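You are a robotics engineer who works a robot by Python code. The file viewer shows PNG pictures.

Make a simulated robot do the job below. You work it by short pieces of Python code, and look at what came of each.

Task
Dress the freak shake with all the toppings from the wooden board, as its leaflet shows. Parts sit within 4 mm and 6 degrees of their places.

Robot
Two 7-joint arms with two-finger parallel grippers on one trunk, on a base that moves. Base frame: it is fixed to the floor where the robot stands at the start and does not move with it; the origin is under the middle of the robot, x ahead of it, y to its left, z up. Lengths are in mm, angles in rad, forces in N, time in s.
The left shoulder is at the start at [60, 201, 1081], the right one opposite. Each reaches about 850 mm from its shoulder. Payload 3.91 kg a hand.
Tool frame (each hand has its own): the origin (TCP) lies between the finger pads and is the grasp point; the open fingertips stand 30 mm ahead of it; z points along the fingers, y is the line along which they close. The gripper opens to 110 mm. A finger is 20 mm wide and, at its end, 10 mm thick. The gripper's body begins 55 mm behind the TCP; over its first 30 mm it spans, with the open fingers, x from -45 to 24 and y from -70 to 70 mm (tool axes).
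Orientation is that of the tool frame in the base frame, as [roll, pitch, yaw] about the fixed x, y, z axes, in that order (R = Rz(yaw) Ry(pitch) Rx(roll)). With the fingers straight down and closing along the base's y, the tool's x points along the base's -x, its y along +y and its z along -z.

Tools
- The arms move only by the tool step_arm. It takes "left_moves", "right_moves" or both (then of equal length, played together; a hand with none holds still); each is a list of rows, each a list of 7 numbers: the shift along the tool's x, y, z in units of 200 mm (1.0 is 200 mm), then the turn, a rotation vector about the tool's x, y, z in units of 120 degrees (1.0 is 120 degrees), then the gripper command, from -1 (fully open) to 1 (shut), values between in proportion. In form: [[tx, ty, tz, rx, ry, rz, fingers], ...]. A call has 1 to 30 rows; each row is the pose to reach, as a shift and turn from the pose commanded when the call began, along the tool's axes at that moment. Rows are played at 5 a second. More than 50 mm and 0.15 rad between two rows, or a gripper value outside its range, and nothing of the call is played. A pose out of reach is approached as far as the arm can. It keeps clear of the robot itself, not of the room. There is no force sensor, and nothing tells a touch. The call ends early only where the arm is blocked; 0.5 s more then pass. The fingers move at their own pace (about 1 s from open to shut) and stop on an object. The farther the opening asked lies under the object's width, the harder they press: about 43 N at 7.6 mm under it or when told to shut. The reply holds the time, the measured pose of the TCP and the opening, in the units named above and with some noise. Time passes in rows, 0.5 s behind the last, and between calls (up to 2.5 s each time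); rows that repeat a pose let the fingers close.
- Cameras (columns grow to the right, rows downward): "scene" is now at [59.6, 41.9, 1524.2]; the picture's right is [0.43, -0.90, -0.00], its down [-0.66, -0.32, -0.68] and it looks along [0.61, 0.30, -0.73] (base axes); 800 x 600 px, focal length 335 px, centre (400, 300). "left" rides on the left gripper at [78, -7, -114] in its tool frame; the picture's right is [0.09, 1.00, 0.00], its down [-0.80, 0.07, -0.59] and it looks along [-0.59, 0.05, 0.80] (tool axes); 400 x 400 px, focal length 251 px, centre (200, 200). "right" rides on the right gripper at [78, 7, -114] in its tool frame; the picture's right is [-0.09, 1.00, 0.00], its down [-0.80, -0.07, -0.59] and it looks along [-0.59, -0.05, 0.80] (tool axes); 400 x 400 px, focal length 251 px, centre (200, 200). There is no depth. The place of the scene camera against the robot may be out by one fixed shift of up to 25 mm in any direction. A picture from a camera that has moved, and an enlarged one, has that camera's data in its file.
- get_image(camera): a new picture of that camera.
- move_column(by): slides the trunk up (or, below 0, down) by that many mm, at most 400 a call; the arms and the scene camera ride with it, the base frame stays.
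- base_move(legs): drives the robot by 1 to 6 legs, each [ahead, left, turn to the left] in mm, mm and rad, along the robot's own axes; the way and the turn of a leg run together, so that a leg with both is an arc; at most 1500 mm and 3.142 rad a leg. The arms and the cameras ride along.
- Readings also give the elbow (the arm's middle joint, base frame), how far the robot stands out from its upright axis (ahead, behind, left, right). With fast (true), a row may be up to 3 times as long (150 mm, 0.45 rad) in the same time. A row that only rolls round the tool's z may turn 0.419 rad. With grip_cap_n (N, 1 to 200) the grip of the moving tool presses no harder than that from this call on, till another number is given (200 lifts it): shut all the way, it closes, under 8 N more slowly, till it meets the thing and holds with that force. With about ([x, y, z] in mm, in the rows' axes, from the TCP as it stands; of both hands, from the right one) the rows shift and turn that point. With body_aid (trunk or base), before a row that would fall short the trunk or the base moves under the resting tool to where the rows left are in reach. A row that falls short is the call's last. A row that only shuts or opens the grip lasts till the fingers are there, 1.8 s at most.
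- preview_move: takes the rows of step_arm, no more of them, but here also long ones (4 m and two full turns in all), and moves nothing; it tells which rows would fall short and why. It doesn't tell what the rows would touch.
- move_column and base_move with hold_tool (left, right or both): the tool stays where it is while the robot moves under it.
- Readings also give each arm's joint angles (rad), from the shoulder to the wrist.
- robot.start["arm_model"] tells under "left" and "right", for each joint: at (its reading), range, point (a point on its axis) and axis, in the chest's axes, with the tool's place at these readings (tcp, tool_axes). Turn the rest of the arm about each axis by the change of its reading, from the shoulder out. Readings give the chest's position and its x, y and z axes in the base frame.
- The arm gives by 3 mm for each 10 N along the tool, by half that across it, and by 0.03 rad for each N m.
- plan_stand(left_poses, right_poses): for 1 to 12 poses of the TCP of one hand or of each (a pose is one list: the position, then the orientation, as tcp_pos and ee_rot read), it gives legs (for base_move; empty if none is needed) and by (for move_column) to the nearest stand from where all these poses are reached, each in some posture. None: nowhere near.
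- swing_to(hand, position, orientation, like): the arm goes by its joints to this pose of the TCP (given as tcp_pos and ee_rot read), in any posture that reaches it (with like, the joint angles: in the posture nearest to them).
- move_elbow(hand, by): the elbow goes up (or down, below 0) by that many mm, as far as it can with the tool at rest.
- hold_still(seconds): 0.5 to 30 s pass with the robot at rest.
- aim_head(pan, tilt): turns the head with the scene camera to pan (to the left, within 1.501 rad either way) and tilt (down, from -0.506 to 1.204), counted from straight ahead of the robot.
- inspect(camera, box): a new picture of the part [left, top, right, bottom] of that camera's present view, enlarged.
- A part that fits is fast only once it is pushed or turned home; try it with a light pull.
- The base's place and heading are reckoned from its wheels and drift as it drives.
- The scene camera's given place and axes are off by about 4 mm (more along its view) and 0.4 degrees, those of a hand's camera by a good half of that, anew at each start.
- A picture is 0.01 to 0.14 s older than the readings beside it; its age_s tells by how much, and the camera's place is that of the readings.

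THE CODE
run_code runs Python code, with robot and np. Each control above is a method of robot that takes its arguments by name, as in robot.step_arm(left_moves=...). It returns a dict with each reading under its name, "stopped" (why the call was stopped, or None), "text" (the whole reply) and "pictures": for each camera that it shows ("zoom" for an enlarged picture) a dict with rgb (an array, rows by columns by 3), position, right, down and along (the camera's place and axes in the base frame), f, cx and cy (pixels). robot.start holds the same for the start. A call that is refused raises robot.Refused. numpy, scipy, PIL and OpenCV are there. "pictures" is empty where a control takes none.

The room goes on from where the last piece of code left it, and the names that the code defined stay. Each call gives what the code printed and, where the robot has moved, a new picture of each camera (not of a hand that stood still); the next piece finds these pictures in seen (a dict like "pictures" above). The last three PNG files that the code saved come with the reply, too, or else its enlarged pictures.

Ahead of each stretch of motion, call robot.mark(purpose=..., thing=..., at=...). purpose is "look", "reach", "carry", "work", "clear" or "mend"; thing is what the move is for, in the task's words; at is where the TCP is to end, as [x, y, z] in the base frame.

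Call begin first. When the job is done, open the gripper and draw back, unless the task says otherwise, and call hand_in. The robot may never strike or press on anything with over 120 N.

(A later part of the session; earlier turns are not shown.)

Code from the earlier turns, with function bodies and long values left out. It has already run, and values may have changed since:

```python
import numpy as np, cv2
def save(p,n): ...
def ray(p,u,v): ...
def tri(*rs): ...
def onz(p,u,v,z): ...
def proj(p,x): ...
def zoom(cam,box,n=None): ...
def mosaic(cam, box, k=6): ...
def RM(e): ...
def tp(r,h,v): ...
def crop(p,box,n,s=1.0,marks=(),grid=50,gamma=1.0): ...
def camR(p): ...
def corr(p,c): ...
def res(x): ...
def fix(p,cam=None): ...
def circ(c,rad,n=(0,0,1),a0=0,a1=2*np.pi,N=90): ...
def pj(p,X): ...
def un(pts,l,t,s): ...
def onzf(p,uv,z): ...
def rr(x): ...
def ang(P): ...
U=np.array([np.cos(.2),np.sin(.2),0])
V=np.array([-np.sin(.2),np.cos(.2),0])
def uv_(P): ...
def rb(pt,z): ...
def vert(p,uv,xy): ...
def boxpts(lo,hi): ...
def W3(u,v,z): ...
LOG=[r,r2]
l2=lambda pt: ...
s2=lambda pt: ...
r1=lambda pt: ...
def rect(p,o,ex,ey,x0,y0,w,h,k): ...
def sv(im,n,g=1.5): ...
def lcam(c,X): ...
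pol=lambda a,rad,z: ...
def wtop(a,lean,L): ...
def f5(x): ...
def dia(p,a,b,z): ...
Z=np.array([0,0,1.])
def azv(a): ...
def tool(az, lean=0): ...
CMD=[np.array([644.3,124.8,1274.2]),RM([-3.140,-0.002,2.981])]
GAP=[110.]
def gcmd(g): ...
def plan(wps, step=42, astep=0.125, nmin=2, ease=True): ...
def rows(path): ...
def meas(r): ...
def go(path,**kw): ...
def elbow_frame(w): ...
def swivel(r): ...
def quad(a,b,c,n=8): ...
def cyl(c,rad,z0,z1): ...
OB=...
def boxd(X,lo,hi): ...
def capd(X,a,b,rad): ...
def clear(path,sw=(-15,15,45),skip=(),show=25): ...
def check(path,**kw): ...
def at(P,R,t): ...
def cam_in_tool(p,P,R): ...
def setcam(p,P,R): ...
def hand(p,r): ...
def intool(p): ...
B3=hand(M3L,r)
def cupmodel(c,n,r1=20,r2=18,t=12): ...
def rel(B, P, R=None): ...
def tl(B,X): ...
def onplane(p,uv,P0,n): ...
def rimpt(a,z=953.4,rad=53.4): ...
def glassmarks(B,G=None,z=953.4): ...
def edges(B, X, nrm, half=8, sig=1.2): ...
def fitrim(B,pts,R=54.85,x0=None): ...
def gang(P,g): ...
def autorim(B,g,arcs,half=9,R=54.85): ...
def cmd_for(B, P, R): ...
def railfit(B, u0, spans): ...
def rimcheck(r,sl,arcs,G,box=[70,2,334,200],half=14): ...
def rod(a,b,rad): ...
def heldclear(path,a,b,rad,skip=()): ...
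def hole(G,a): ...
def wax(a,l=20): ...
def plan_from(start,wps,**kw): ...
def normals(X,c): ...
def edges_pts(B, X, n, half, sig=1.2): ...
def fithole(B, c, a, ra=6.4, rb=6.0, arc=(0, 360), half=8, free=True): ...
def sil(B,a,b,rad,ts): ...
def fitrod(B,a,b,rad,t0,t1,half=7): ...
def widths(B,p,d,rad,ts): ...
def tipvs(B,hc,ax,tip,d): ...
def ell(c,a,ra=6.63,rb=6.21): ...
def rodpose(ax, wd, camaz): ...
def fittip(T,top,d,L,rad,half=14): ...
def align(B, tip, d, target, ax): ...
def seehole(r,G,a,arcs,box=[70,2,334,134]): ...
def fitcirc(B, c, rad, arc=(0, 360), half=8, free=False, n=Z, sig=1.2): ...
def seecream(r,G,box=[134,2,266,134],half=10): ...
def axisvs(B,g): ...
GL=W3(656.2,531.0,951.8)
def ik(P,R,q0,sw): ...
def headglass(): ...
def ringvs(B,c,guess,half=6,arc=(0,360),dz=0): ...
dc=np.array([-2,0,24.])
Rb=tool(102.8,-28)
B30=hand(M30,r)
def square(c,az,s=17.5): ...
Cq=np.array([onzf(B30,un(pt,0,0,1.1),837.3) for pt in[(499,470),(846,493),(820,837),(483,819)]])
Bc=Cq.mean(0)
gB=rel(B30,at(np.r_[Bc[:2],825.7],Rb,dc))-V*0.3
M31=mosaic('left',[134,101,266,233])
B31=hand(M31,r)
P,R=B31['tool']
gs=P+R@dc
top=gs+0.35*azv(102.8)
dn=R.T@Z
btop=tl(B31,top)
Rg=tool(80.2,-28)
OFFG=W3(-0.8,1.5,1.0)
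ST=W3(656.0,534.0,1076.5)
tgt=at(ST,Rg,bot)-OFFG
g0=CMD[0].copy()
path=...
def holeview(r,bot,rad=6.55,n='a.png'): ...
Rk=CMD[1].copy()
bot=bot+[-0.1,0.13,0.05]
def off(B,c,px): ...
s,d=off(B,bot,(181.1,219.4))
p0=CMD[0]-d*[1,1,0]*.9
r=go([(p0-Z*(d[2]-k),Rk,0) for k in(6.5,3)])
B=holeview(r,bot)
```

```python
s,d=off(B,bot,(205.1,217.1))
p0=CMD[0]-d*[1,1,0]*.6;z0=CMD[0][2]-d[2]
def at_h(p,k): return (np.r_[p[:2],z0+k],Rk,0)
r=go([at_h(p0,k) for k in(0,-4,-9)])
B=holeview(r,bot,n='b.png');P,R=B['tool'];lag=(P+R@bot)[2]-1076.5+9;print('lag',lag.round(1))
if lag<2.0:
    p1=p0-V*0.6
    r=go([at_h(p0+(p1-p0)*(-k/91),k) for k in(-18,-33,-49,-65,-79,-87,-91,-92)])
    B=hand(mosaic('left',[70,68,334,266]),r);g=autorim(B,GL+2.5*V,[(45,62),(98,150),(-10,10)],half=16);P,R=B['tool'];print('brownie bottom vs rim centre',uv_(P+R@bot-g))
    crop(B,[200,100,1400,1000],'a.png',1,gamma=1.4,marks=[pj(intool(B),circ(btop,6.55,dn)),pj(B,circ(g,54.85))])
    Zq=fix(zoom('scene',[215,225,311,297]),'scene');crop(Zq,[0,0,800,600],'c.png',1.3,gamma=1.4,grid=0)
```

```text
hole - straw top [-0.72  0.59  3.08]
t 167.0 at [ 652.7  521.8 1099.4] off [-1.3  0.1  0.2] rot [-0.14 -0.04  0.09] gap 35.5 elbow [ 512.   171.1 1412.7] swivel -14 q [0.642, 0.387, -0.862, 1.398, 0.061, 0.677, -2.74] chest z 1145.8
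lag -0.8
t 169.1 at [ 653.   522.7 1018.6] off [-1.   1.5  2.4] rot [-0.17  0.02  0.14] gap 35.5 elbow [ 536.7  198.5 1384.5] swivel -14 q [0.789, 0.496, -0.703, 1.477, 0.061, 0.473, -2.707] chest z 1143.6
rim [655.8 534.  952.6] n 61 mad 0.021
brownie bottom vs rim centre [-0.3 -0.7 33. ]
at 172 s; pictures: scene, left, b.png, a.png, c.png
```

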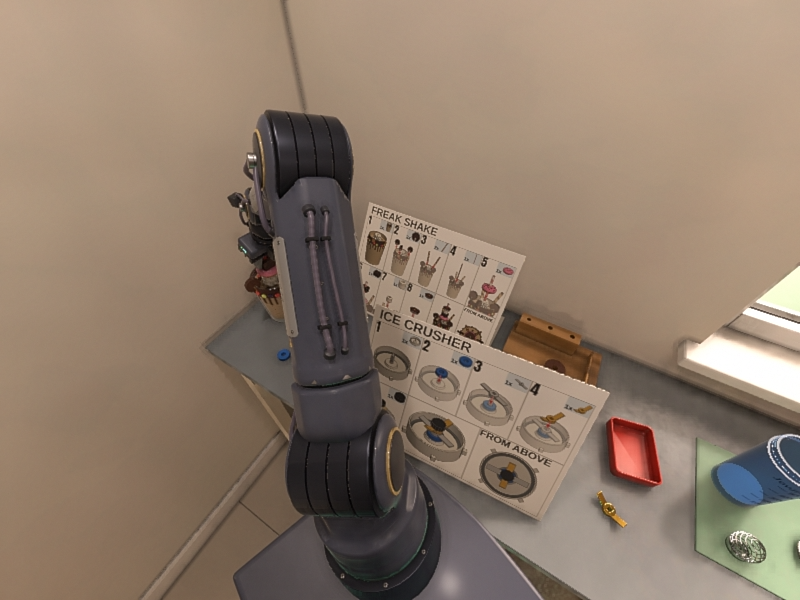

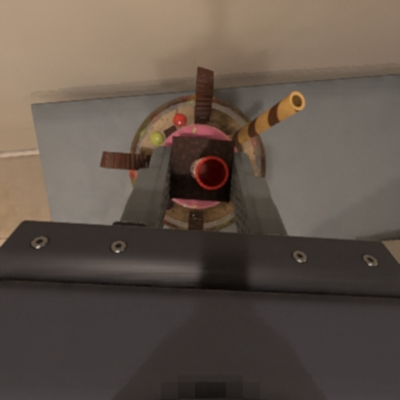

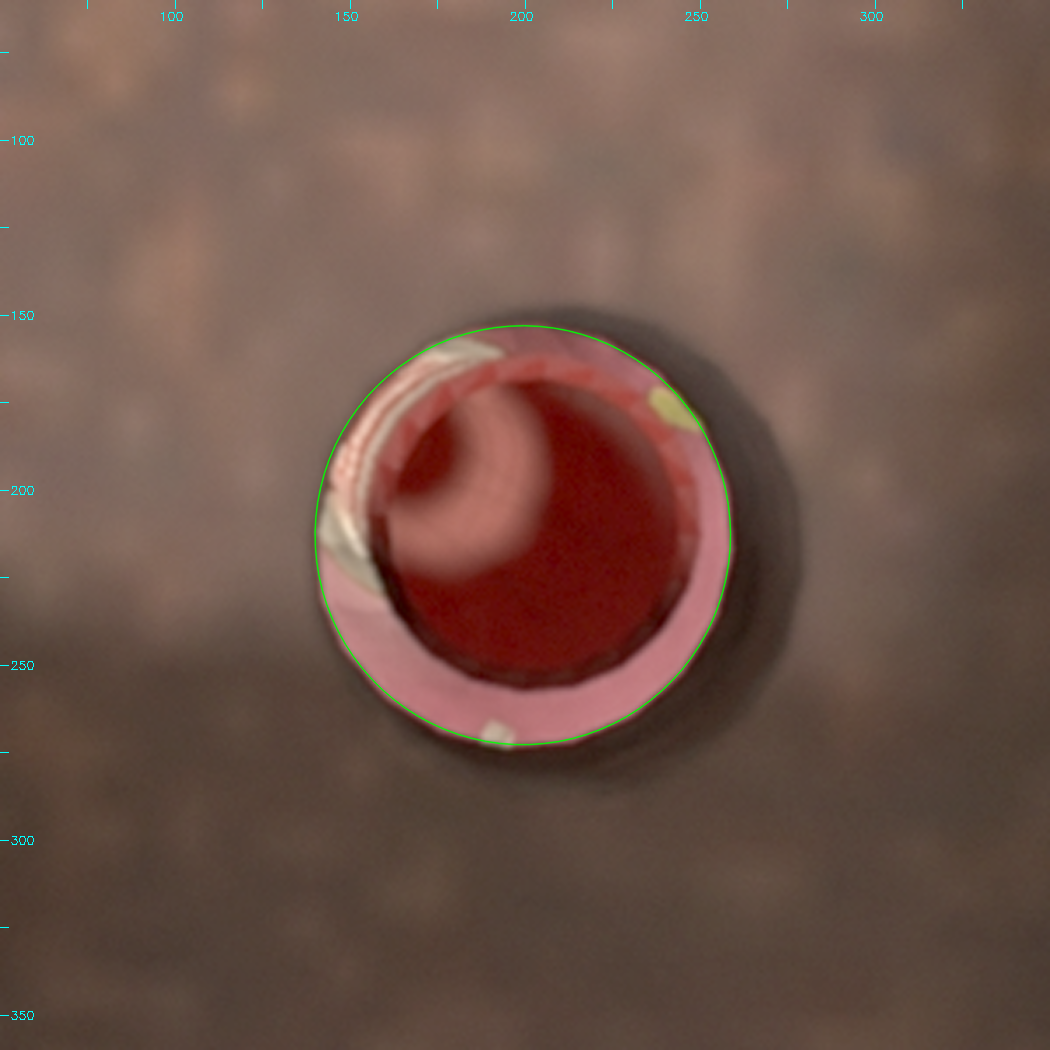

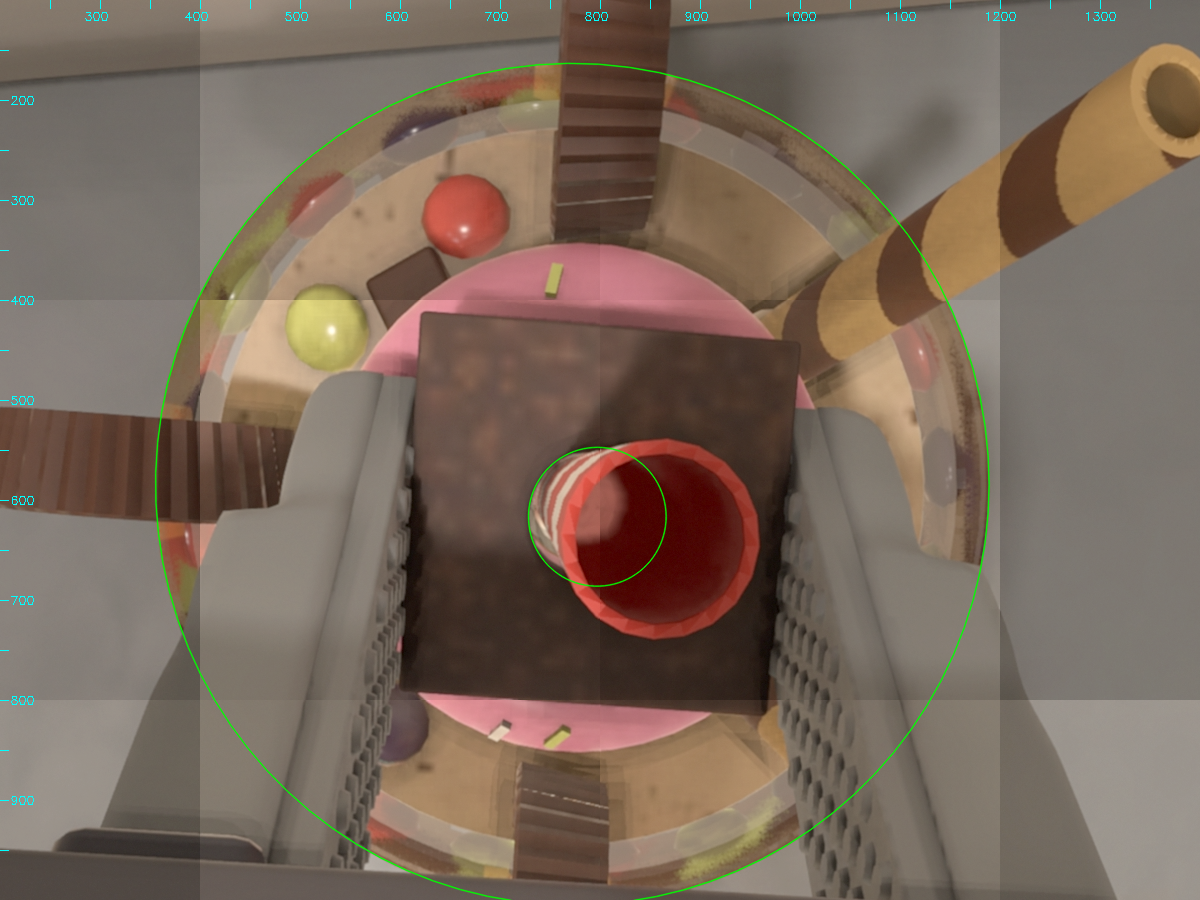

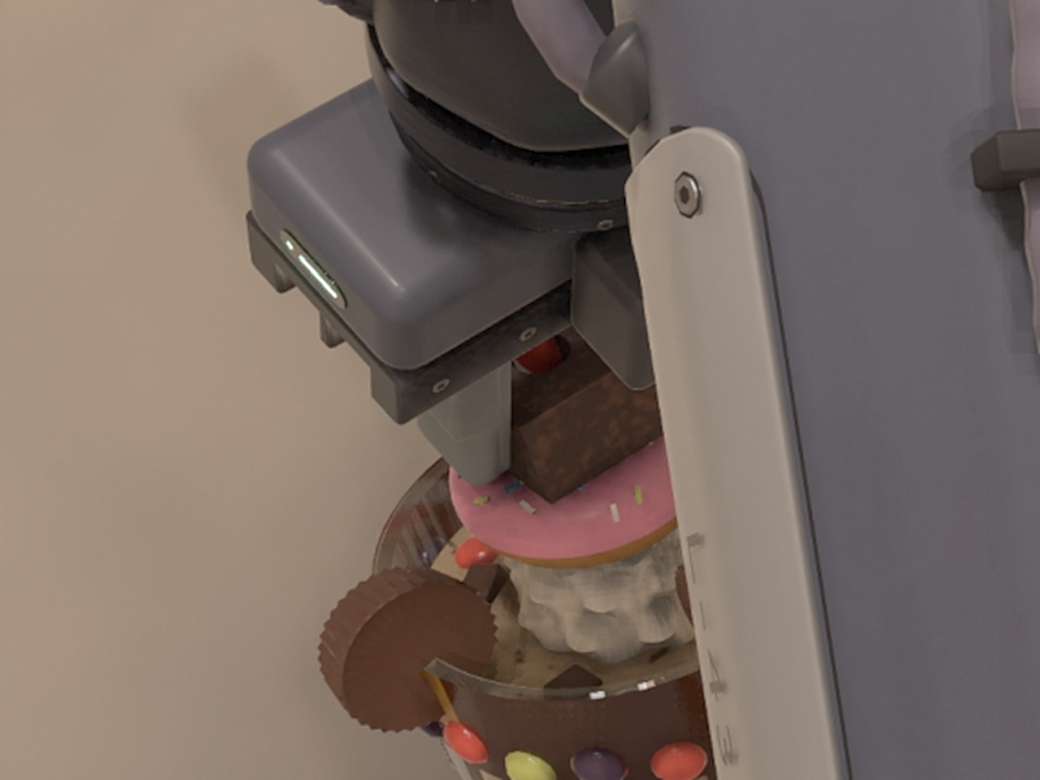

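```python
p0=CMD[0].copy()
robot.mark(purpose='clear',thing='brownie',at=list((p0+Z*100).round(0)))
r=go([(p0+Z*0.5,Rk,48)])
OB['brownieG']=np.vstack([square(GL+Z*z,80.4,17.9) for z in(34,45,56)])
OB['rail']=np.vstack([quad((751.5,v,814),(925,v,814),(751.5,v,837.5),2) for v in(-263.5,-259.5)])
dc=np.array([-2,0,24.])
for az in(40,50,58,66):
    R_=tool(az,-28);keep=(CMD[0],CMD[1],GAP[0]);q=at(W3(736.5,-271.4,825.7),R_,dc);CMD[0],CMD[1],GAP[0]=q+Z*120,R_,42;print(az);clear([(q+Z*k,R_,42) for k in(90,60,30,0)],show=45,sw=(-20,-10,5),skip=('board','marsh'));CMD[0],CMD[1],GAP[0]=keep
crop(B3,[600,400,1200,1200],'a.png',1.2,gamma=1.2,marks=[pj(B3,[W3(700,-234,802),W3(690,-120,802)])])
```

```text
t 172.6 at [ 652.9  522.8 1017. ] off [-1.1  1.7  0.3] rot [-0.1   0.02  0.14] gap 48.1 elbow [ 536.   195.9 1383.9] swivel -15 q [0.789, 0.499, -0.705, 1.477, 0.061, 0.471, -2.707] chest z 1143.6
40
rows 4 wrist reach 498 {'ice/finger': (16.8, 3), 'ice/body': (2.3, 3), 'ice/cam': (42.6, 3), 'ice/wrist': (33.4, 0), 'ice/arm-20': (37.7, 3), 'ice/arm-10': (33.1, 3), 'ice/arm5': (22.8, 3), 'rail/finger': (15.4, 3)}
50
rows 4 wrist reach 516 {'ice/finger': (17.7, 3), 'ice/body': (8.6, 3), 'ice/wrist': (44.0, 3), 'ice/arm-20': (44.0, 3), 'ice/arm-10': (38.0, 3), 'ice/arm5': (27.3, 3), 'rail/finger': (11.1, 3)}
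58
rows 4 wrist reach 530 {'ice/finger': (18.1, 3), 'ice/body': (16.2, 2), 'ice/arm-10': (40.2, 3), 'ice/arm5': (29.4, 3), 'rail/finger': (7.7, 3)}
66
rows 4 wrist reach 543 {'ice/finger': (19.7, 3), 'ice/body': (24.1, 1), 'ice/arm-10': (40.7, 3), 'ice/arm5': (30.3, 3), 'rail/finger': (4.2, 3)}
at 173 s; pictures: scene, left, a.png
```

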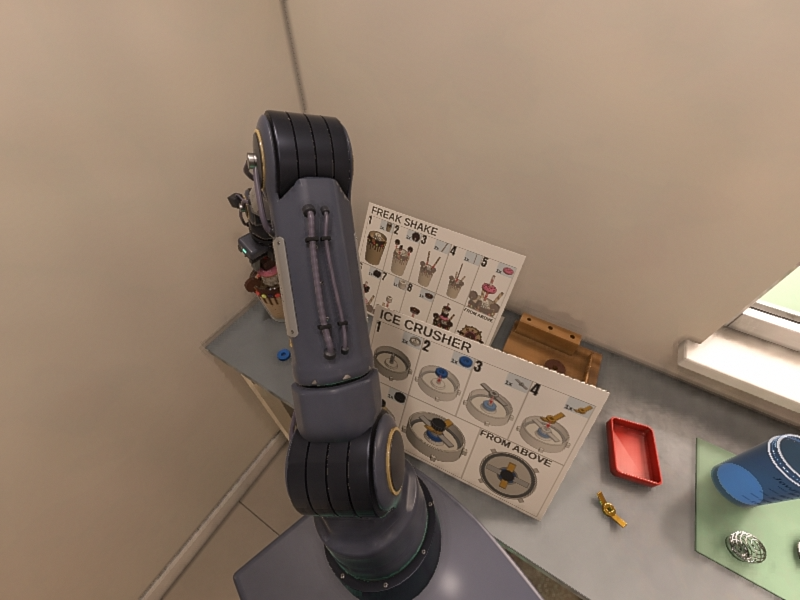

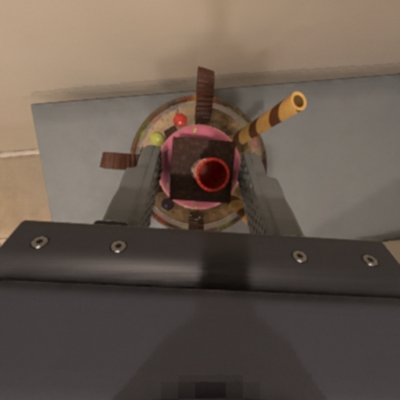

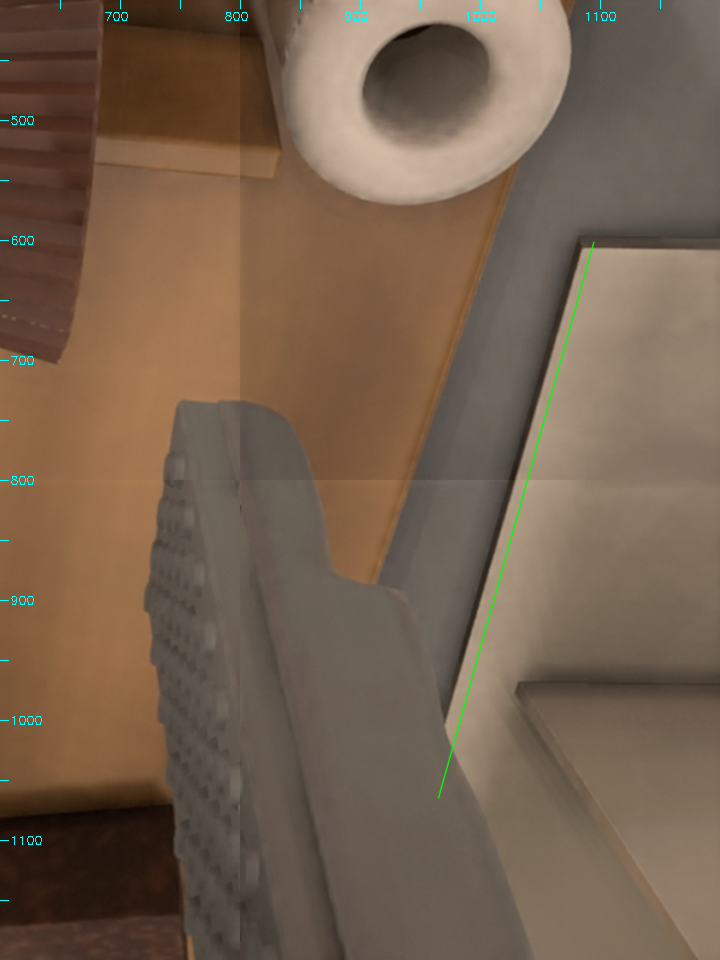

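```python
Rm=tool(55,-28);OFFB=W3(-1,1.8,0.5);Mc=W3(736.7,-270.5,825.7)
gM=at(Mc,Rm,dc)-OFFB
path=plan([(p0+Z*40,Rk,48),(p0+Z*108-V*35,Rk,48),(W3(720,300,1165),tool(76,-28),46),(W3(800,-110,1130),tool(62,-28),44),(gM+Z*150+U*45+V*5,Rm,44),(gM+Z*70+U*12,Rm,44),(gM+Z*30,Rm,44)],step=45)
check(path+[(gM,Rm,42)],show=35,sw=(-20,-10,5))
```

```text
rows 27 wrist reach 541 {'ice/finger': (19.3, 26), 'ice/body': (14.3, 26), 'ice/arm5': (28.8, 26), 'marsh/finger': (3.9, 26), 'glass/finger': (34.8, 0), 'board/finger': (2.2, 26), 'cupF/finger': (26.0, 0), 'wafR/finger': (18.5, 0), 'wafL/finger': (24.9, 0), 'straw/finger': (17.8, 2), 'straw/body': (15.3, 0), 'donutG/finger': (15.8, 0), 'brownieG/finger': (7.7, 0), 'rail/finger': (9.9, 26)}
every row is in reach
at 173 s; pictures: scene
```

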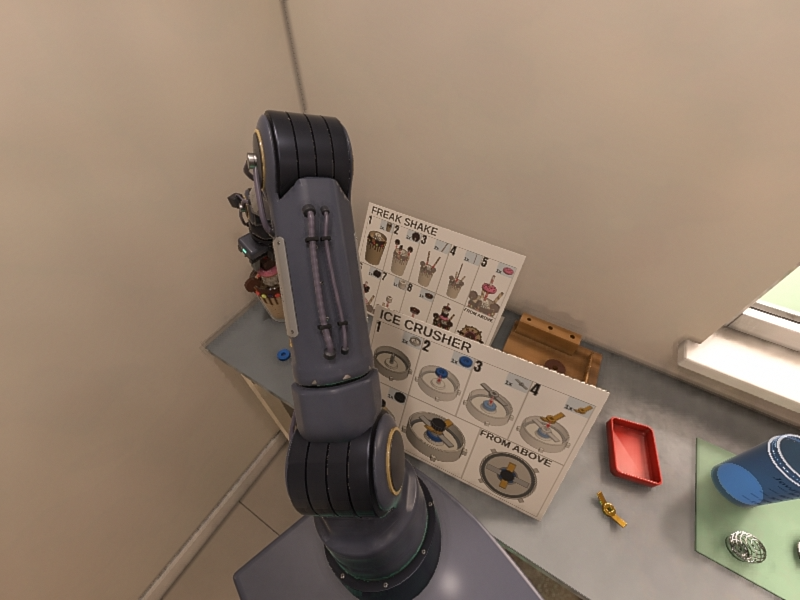

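```python
robot.mark(purpose='reach',thing='marshmallow',at=list(gM.round(0)))
r=go(path)
M32=mosaic('left',[101,68,299,266]);B32=hand(M32,r);print(uv_(B32['tool'][0]-CMD[0]))
crop(B32,[0,0,1200,1000],'a.png',1.1,gamma=1.1,marks=[pj(B32,circ(Mc+Z*10,15)),pj(B32,circ(Mc+Z*10,6.6))])
Zq=fix(zoom('scene',[215,215,335,305]),'scene');crop(Zq,[0,0,800,600],'b.png',1.3,gamma=1.4,grid=0)
```

```text
t 179.9 at [ 730.5 -278.2  876.2] off [-1.8  1.9 -1.1] rot [0.16 0.25 0.2 ] gap 45.5 elbow [ 542.4 -196.8 1292.3] swivel -1 q [-0.646, 1.318, -0.318, 1.304, -0.579, 0.955, -0.892] chest z 1146.5
[-1.4  3.8 -0.2]
at 180 s; pictures: scene, left, a.png, b.png
```

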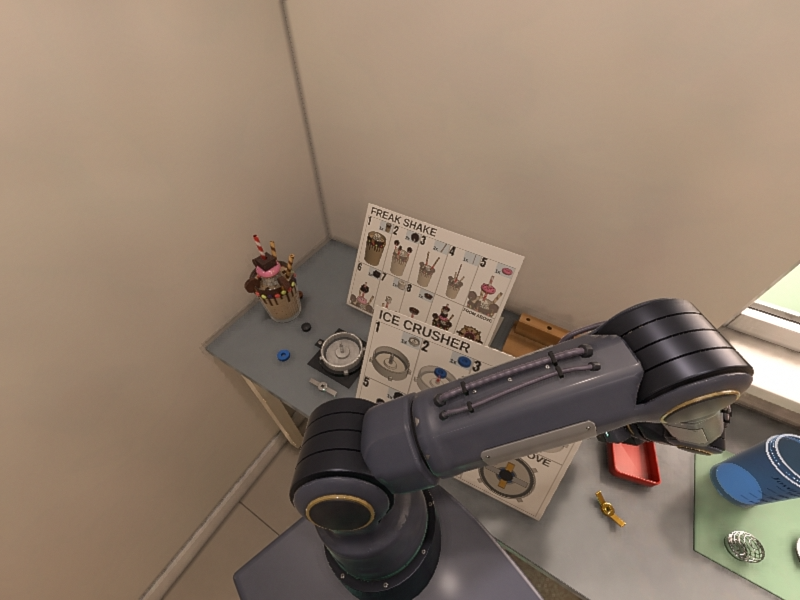

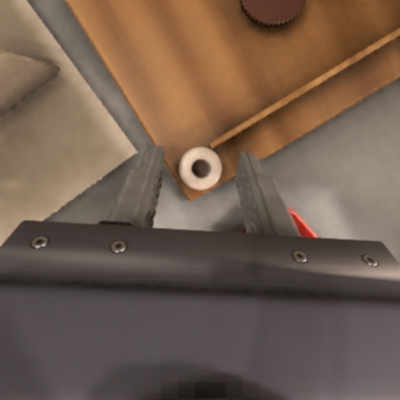

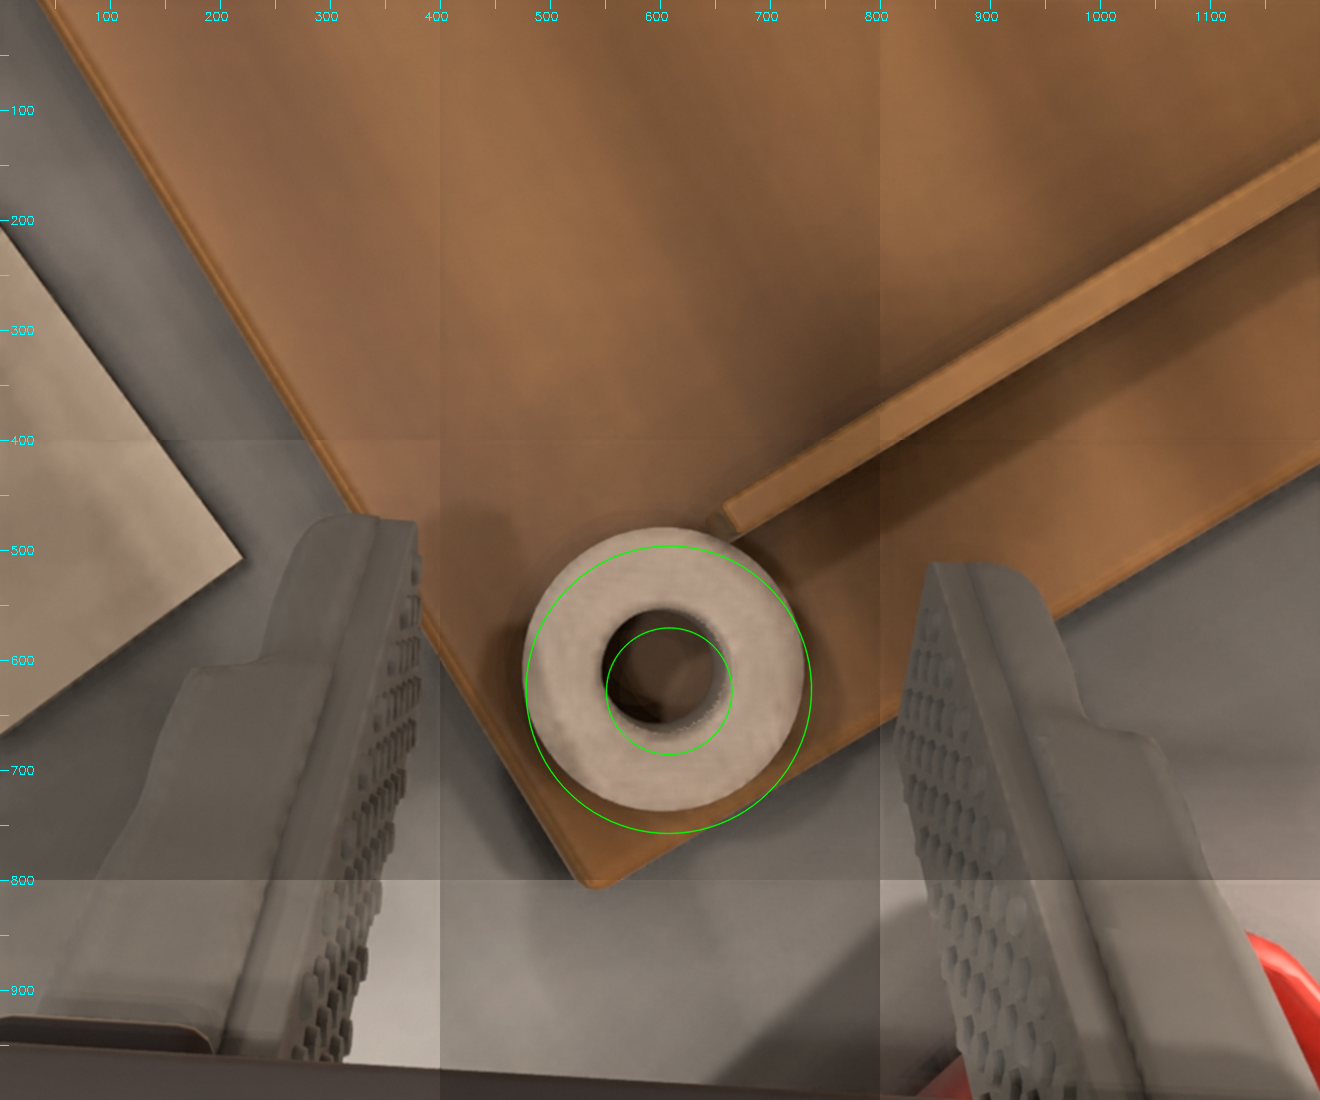

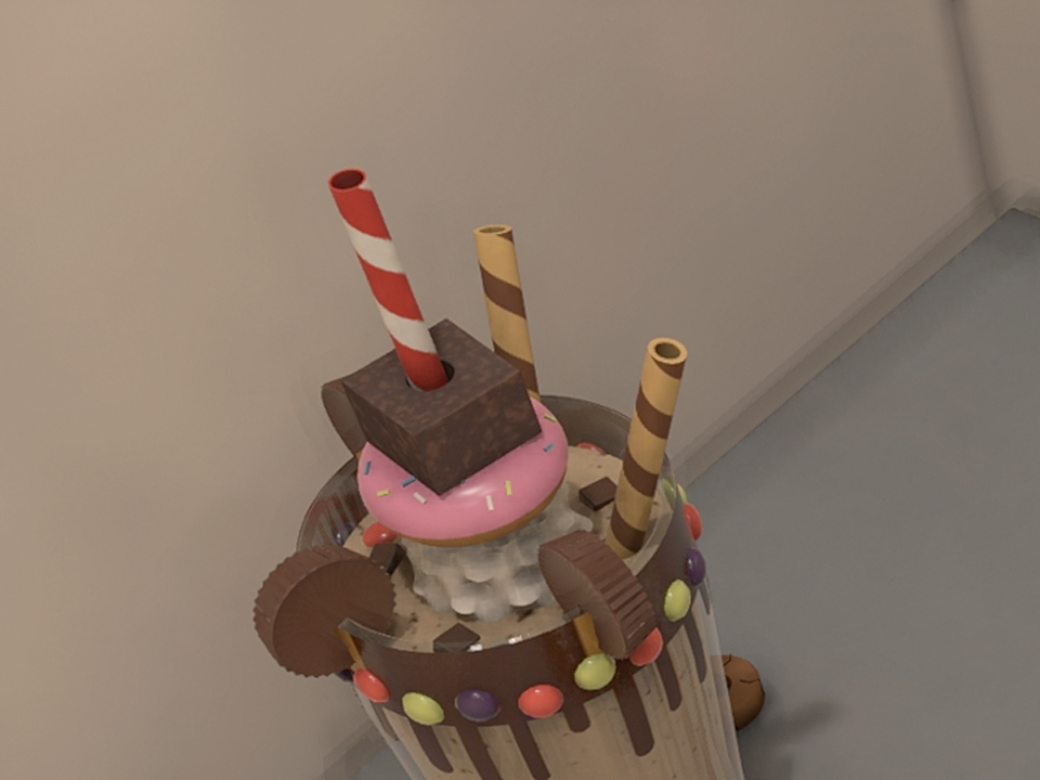

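```python
Mt,rad,e=fitcirc(B32,onzf(B32,un((663,669),0,0,1.1),834.5),14.9,half=4,free=True);print(uv_(Mt),rad,e)
gM=rel(B32,at(np.r_[Mt[:2],825.9],Rm,dc))
r=go(plan([(gM,Rm,44)],step=14));r=go([(gM,Rm,0)],grip_cap_n=12)
M33=mosaic('left',[134,101,266,233]);B33=hand(M33,r);T33=intool(M33);P,R=B33['tool']
gs=P+R@dc;gs[2]=834.5
Mt,rad,e=fitcirc(B33,gs,14.9,half=18,arc=(5,105));print(tl(B33,Mt),e)
crop(B33,[150,150,650,650],'a.png',2.2,gamma=1.1,marks=[pj(B33,circ(gs,14.9)),pj(B33,circ(np.r_[gs[:2],814],6.55))],grid=25)
```

```text
[ 737.3 -268.4  834.5] 14.89 0.023
t 181.2 at [ 732.8 -278.1  846.7] off [-0.5  1.9 -1.5] rot [0.01 0.3  0.05] gap 45.5 elbow [ 549.5 -206.1 1271.5] swivel -1 q [-0.623, 1.388, -0.321, 1.265, -0.588, 0.918, -0.871] chest z 1146.4
t 182.8 at [ 734.  -278.6  847.2] off [ 0.7  1.5 -1. ] rot [0.01 0.3  0.05] gap 28.7 elbow [ 546.8 -203.7 1270.4] swivel -1 q [-0.625, 1.388, -0.321, 1.264, -0.588, 0.92, -0.871] chest z 1146.4
[ 1.55   0.229 15.71 ] 0.02
at 183 s; pictures: scene, left, a.png
```

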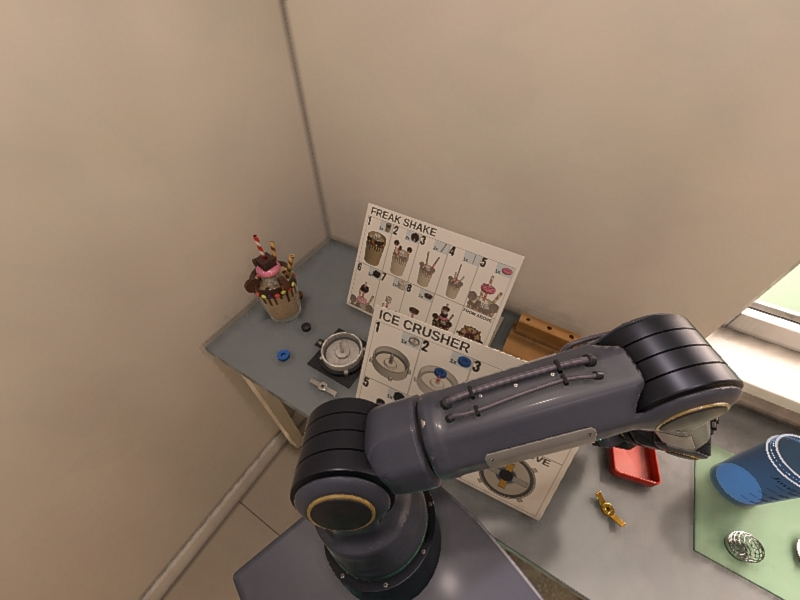

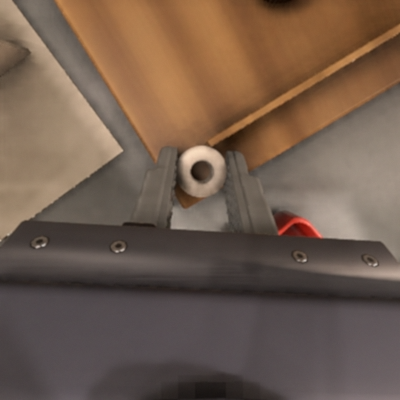

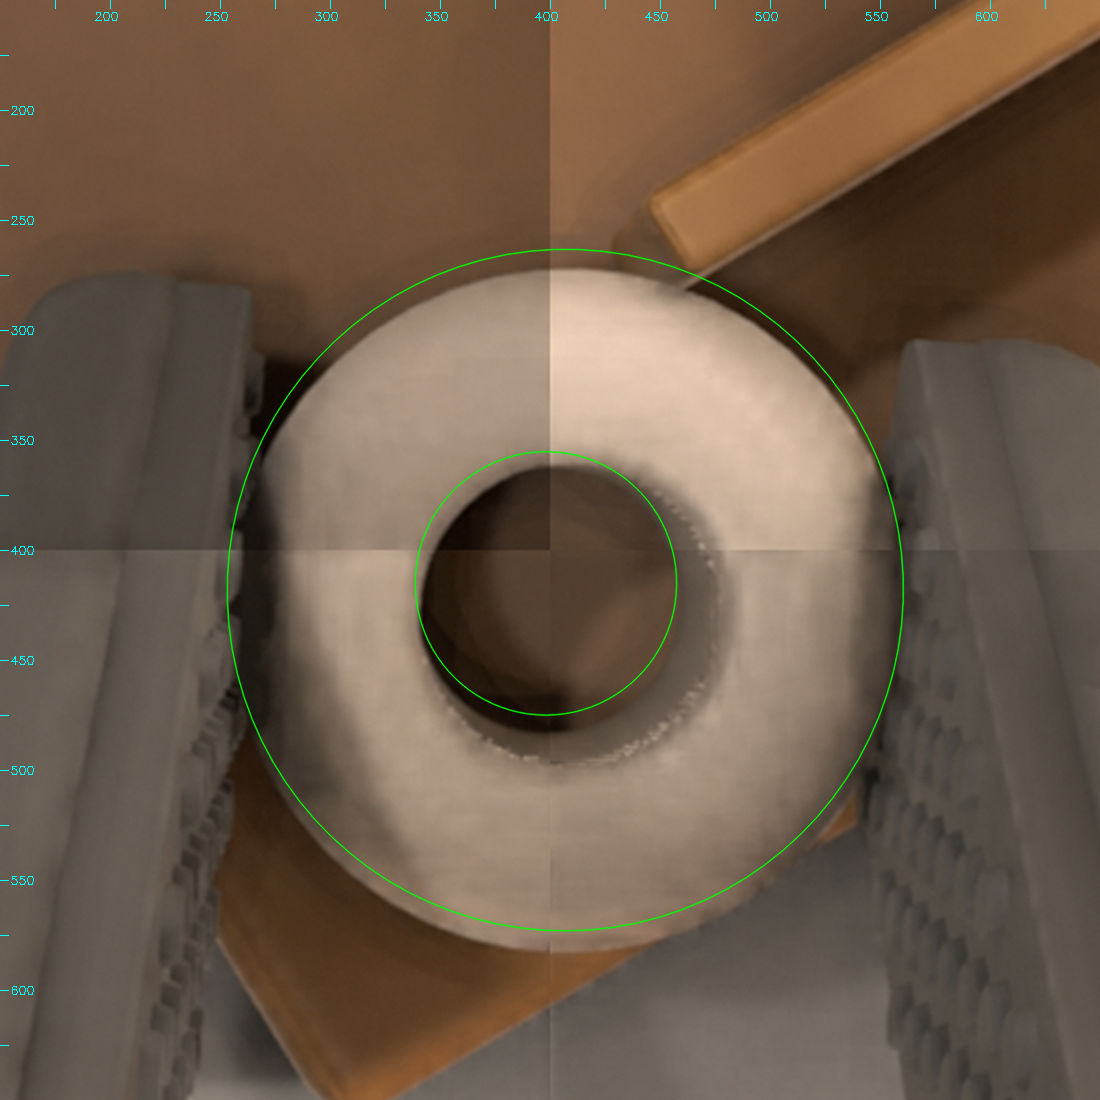

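```python
r=LOG[-1]
B34=hand(mosaic('left',[134,101,266,233]),r);T34=intool(B34)
bot=tl(B33,np.r_[Mt[:2],814]);dn=B33['tool'][1].T@Z
print(bot,dn,uv_(Mt))
topm=bot+dn*22.5
crop(B34,[0,0,800,800],'a.png',1.2,gamma=1.5,marks=[pj(T34,circ(bot,6.6,dn)),pj(T34,circ(topm,6.6,dn)),pj(T34,circ(topm,14.5,dn))],grid=50)
crop(B34,[0,0,800,800],'b.png',1.2,gamma=1.5,grid=50)
Rg=tool(85,-28)
tgt=at(ST,Rg,bot)-OFFG
p0=CMD[0].copy();R0=CMD[1].copy()
wps=[(p0+Z*30,R0,0),(p0+Z*70+U*10,R0,0),(p0+Z*150+U*40,R0,0),(W3(800,-110,1130),tool(58,-28),0),(W3(750,60,1165),tool(65,-28),0),(W3(680,400,1180),tool(80,-28),0),(tgt+Z*40-V*6,Rg,0)]
path=plan(wps,step=45)[:-1]+[(tgt+Z*k,Rg,0) for k in(29,17,10)]
print(len(path));
for p,R,g in path: print(uv_(p))
check(path,skip=('marsh',));heldclear(path,bot,topm,15,skip=('marsh',))
```

```text
[-8.166  0.236 33.762] [ 0.474 -0.    -0.881] [ 739.8 -270.6  834.5]
27
[ 733.2 -280.   872.4]
[ 742.3 -280.   915.2]
[ 757.6 -280.   956.5]
[ 773.1 -280.   997.7]
[ 782.9 -264.  1036.7]
[ 789.7 -232.6 1066.6]
[ 794.7 -196.  1090.7]
[ 798.2 -157.1 1111. ]
[ 800.  -116.4 1127.8]
[ 795.4  -74.7 1140.8]
[ 782.7  -33.8 1150.9]
[ 767.4    6.8 1158.6]
[ 753.2   48.2 1164. ]
[ 742.6   90.8 1167.4]
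[ 733.   133.7 1170.4]
[ 723.9  176.8 1173. ]
[ 715.2  219.9 1175.3]
[ 706.8  263.1 1177.2]
[ 698.5  306.4 1178.6]
[ 690.1  349.6 1179.6]
[ 681.5  392.8 1180. ]
[ 672.7  435.7 1175.9]
[ 664.2  477.2 1163.7]
[ 658.3  505.7 1153.5]
[ 655.8  523.9 1138.1]
[ 655.8  523.9 1126.1]
[ 655.8  523.9 1119.1]
rows 27 wrist reach 541 {'ice/body': (14.0, 0), 'ice/arm45': (0.3, 0), 'board/finger': (15.1, 0), 'straw/finger': (11.0, 26), 'rail/finger': (1.5, 0)}
every row is in reach
held {'board': (9.9, 0), 'rail': (1.3, 0), 'straw': (-5.8, 26)}
at 183 s; pictures: scene, a.png, b.png
```

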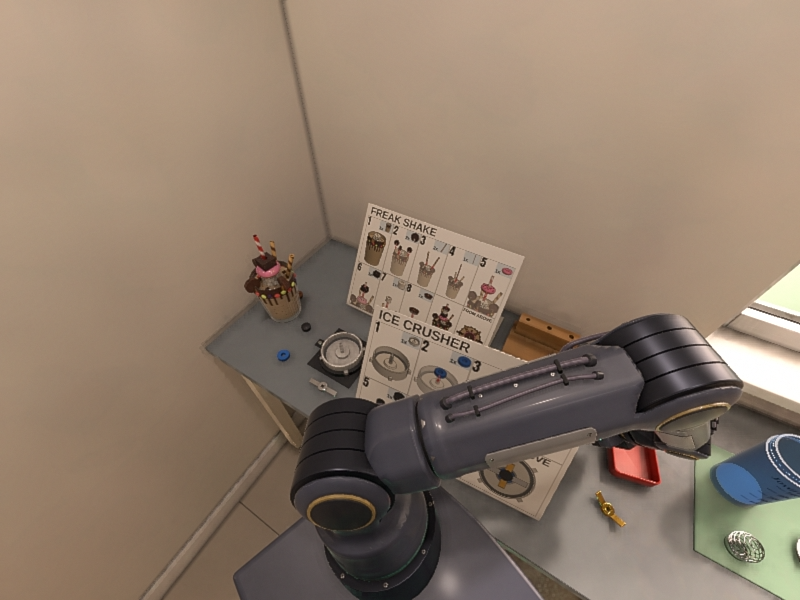

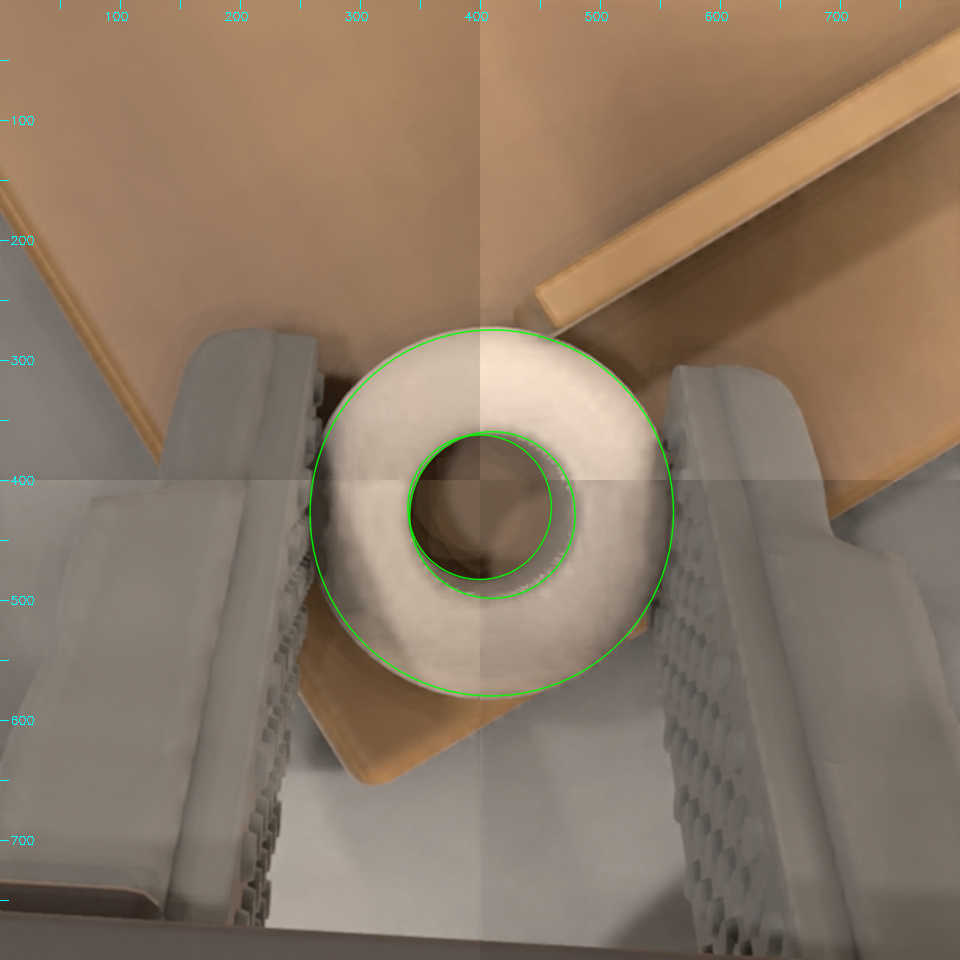

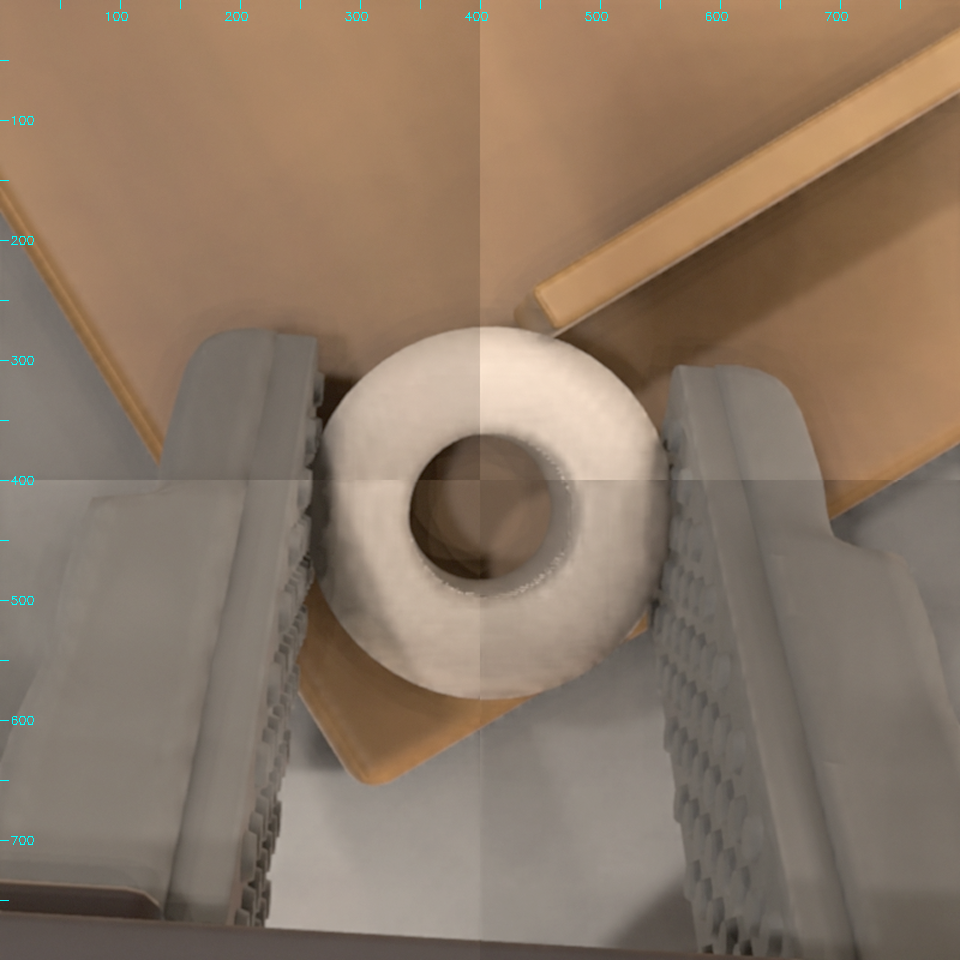

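```python
for i in range(0,8): 
    clear([path[i]],skip=('marsh','board','rail'))
clear([(CMD[0],CMD[1],0)],skip=('marsh','board','rail'))
print(LOG[-1]['text'])
```

```text
rows 1 wrist reach 524 {'ice/body': (14.0, 0), 'ice/arm45': (0.3, 0)}
rows 1 wrist reach 523 {'ice/body': (15.9, 0), 'ice/arm45': (14.9, 0)}
rows 1 wrist reach 529 {'ice/body': (23.2, 0)}
rows 1 wrist reach 541 {}
rows 1 wrist reach 541 {}
rows 1 wrist reach 530 {}
rows 1 wrist reach 516 {'ice/body': (20.8, 0)}
rows 1 wrist reach 502 {'ice/body': (17.9, 0)}
rows 1 wrist reach 527 {'ice/body': (14.1, 0), 'ice/arm15': (20.7, 0), 'ice/arm45': (-7.6, 0)}
time: 182.8
left_tcp_pos: [774.7, -127.2, 847.2]
left_ee_rot: [-3.141, -0.494, 1.159]
left_finger_gap: 28.7
left_joint angles: [-0.625, 1.388, -0.321, 1.264, -0.588, 0.92, -0.871]
left_elbow: [576.4, -91.0, 1270.4]
right_tcp_pos: [570.1, -538.9, 1216.9]
right_ee_rot: [3.139, -0.005, 2.979]
right_finger_gap: 109.9
right_joint angles: [-0.021, 0.093, -0.323, 1.51, -0.307, 1.443, -0.274]
right_elbow: [289.3, -406.0, 1460.2]
left joints allow a turn about the tool's z of: [2.269, -4.712]
trunk travel left (down, up): [-589.0, 1.0]
robot x, y, heading: [248.5, -80.4, -0.158]
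stands out: [581.0, 287.0, 297.0, 472.0]
chest position: [250.1, -80.4, 1146.4]
chest axes: [[0.9872, -0.1594, -0.0019], [0.1594, 0.9872, 0.0012], [0.0017, -0.0015, 1.0]]
head pan, tilt: [0.888, 0.85]
at 183 s; pictures: none, as the robot has not moved
```

```python
robot.mark(purpose='carry',thing='marshmallow',at=[float(x) for x in (tgt-Z*68).round(1)])
r=go(path)
B=holeview(r,bot,rad=6.6)
B35=hand(mosaic('left',[101,68,299,266]),r)
crop(B35,[0,0,1200,1200],'b.png',0.8,gamma=1.5,grid=50,marks=[pj(intool(B35),circ(topm,14.5,dn))])
```

```text
t 189.4 at [ 655.7  525.1 1119. ] off [-0.1  1.2 -0.1] rot [-0.16  0.36  0.23] gap 28.7 elbow [ 512.3  167.6 1416.1] swivel -14 q [0.597, 0.387, -0.906, 1.351, 0.01, 0.747, -2.62] chest z 1144.9
at 189 s; pictures: scene, left, a.png, b.png
```

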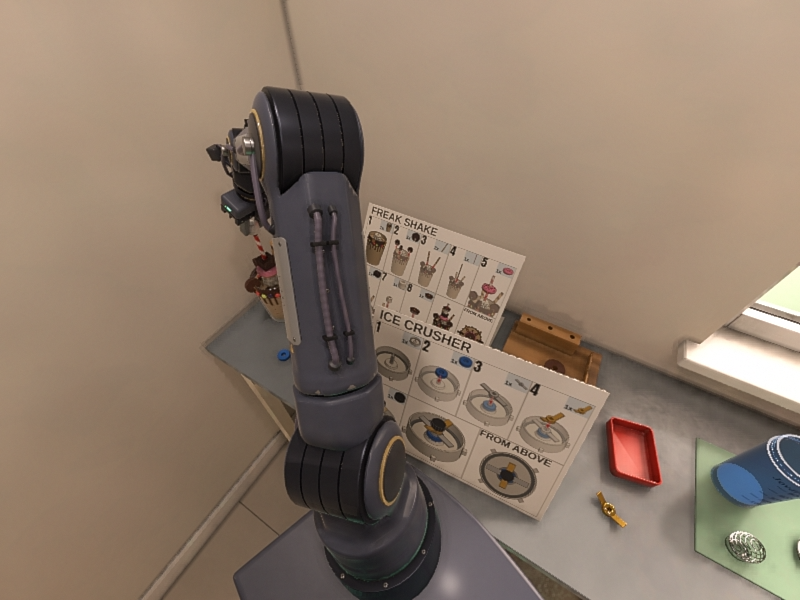

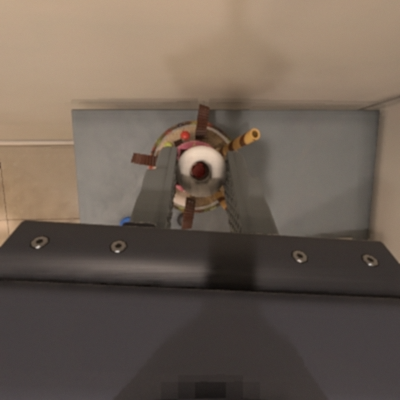

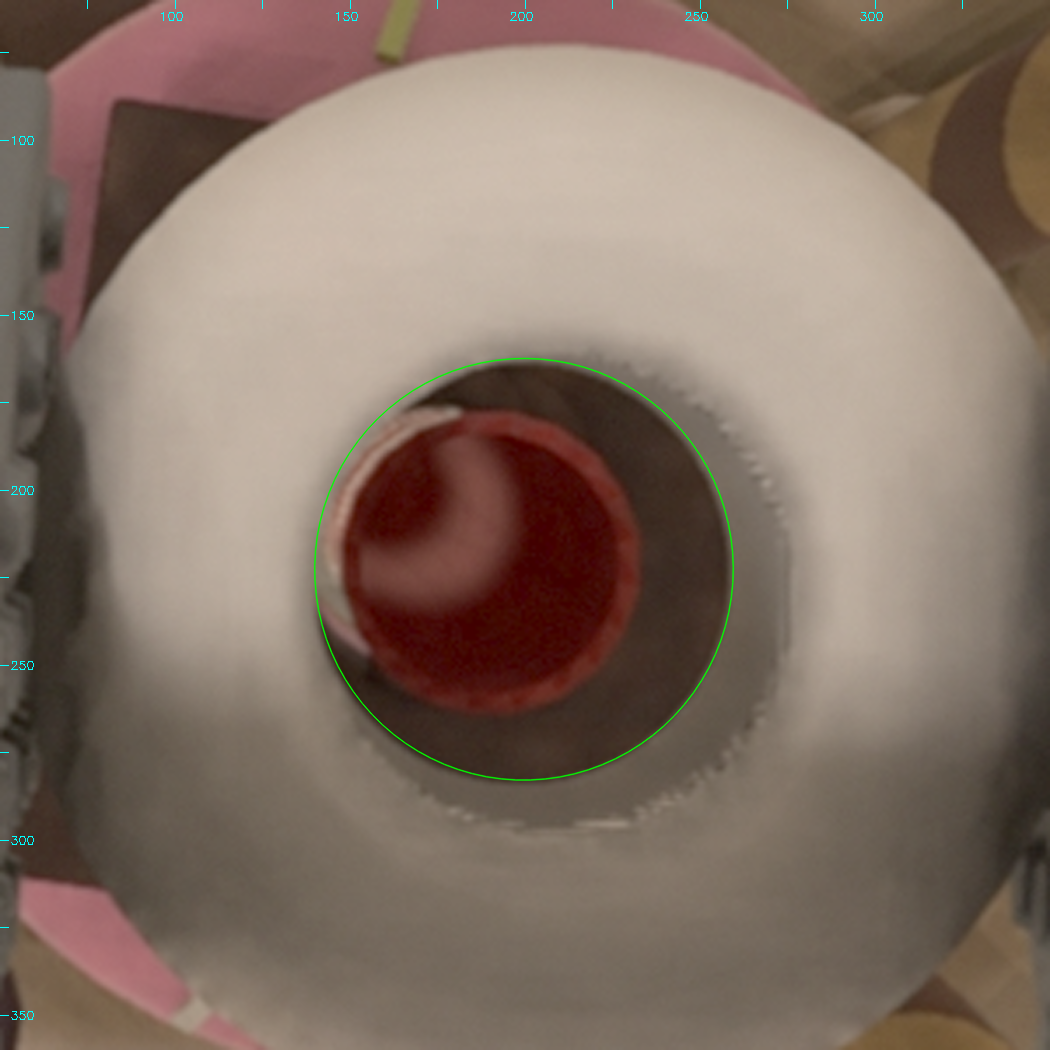

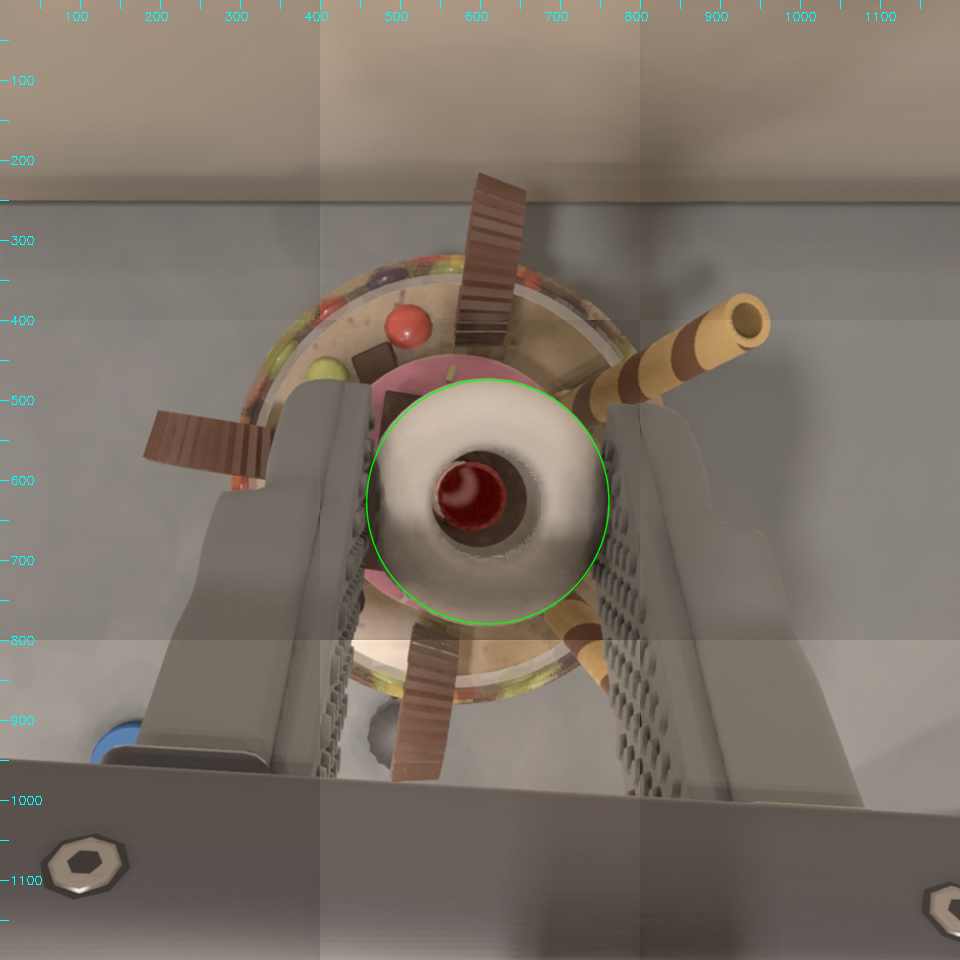

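```python
s,d=off(B,bot,(50+486/3.5,60+561/3.5));print(uv_(s))
print('axis tilt',uv_(B['tool'][1]@dn*1000))
```

```text
hole - straw top [ 0.85 -0.08  9.49]
[ 655.4  534.7 1076.5]
axis tilt [   0.6   -1.7 1000. ]
at 189 s; pictures: none, as the robot has not moved
```

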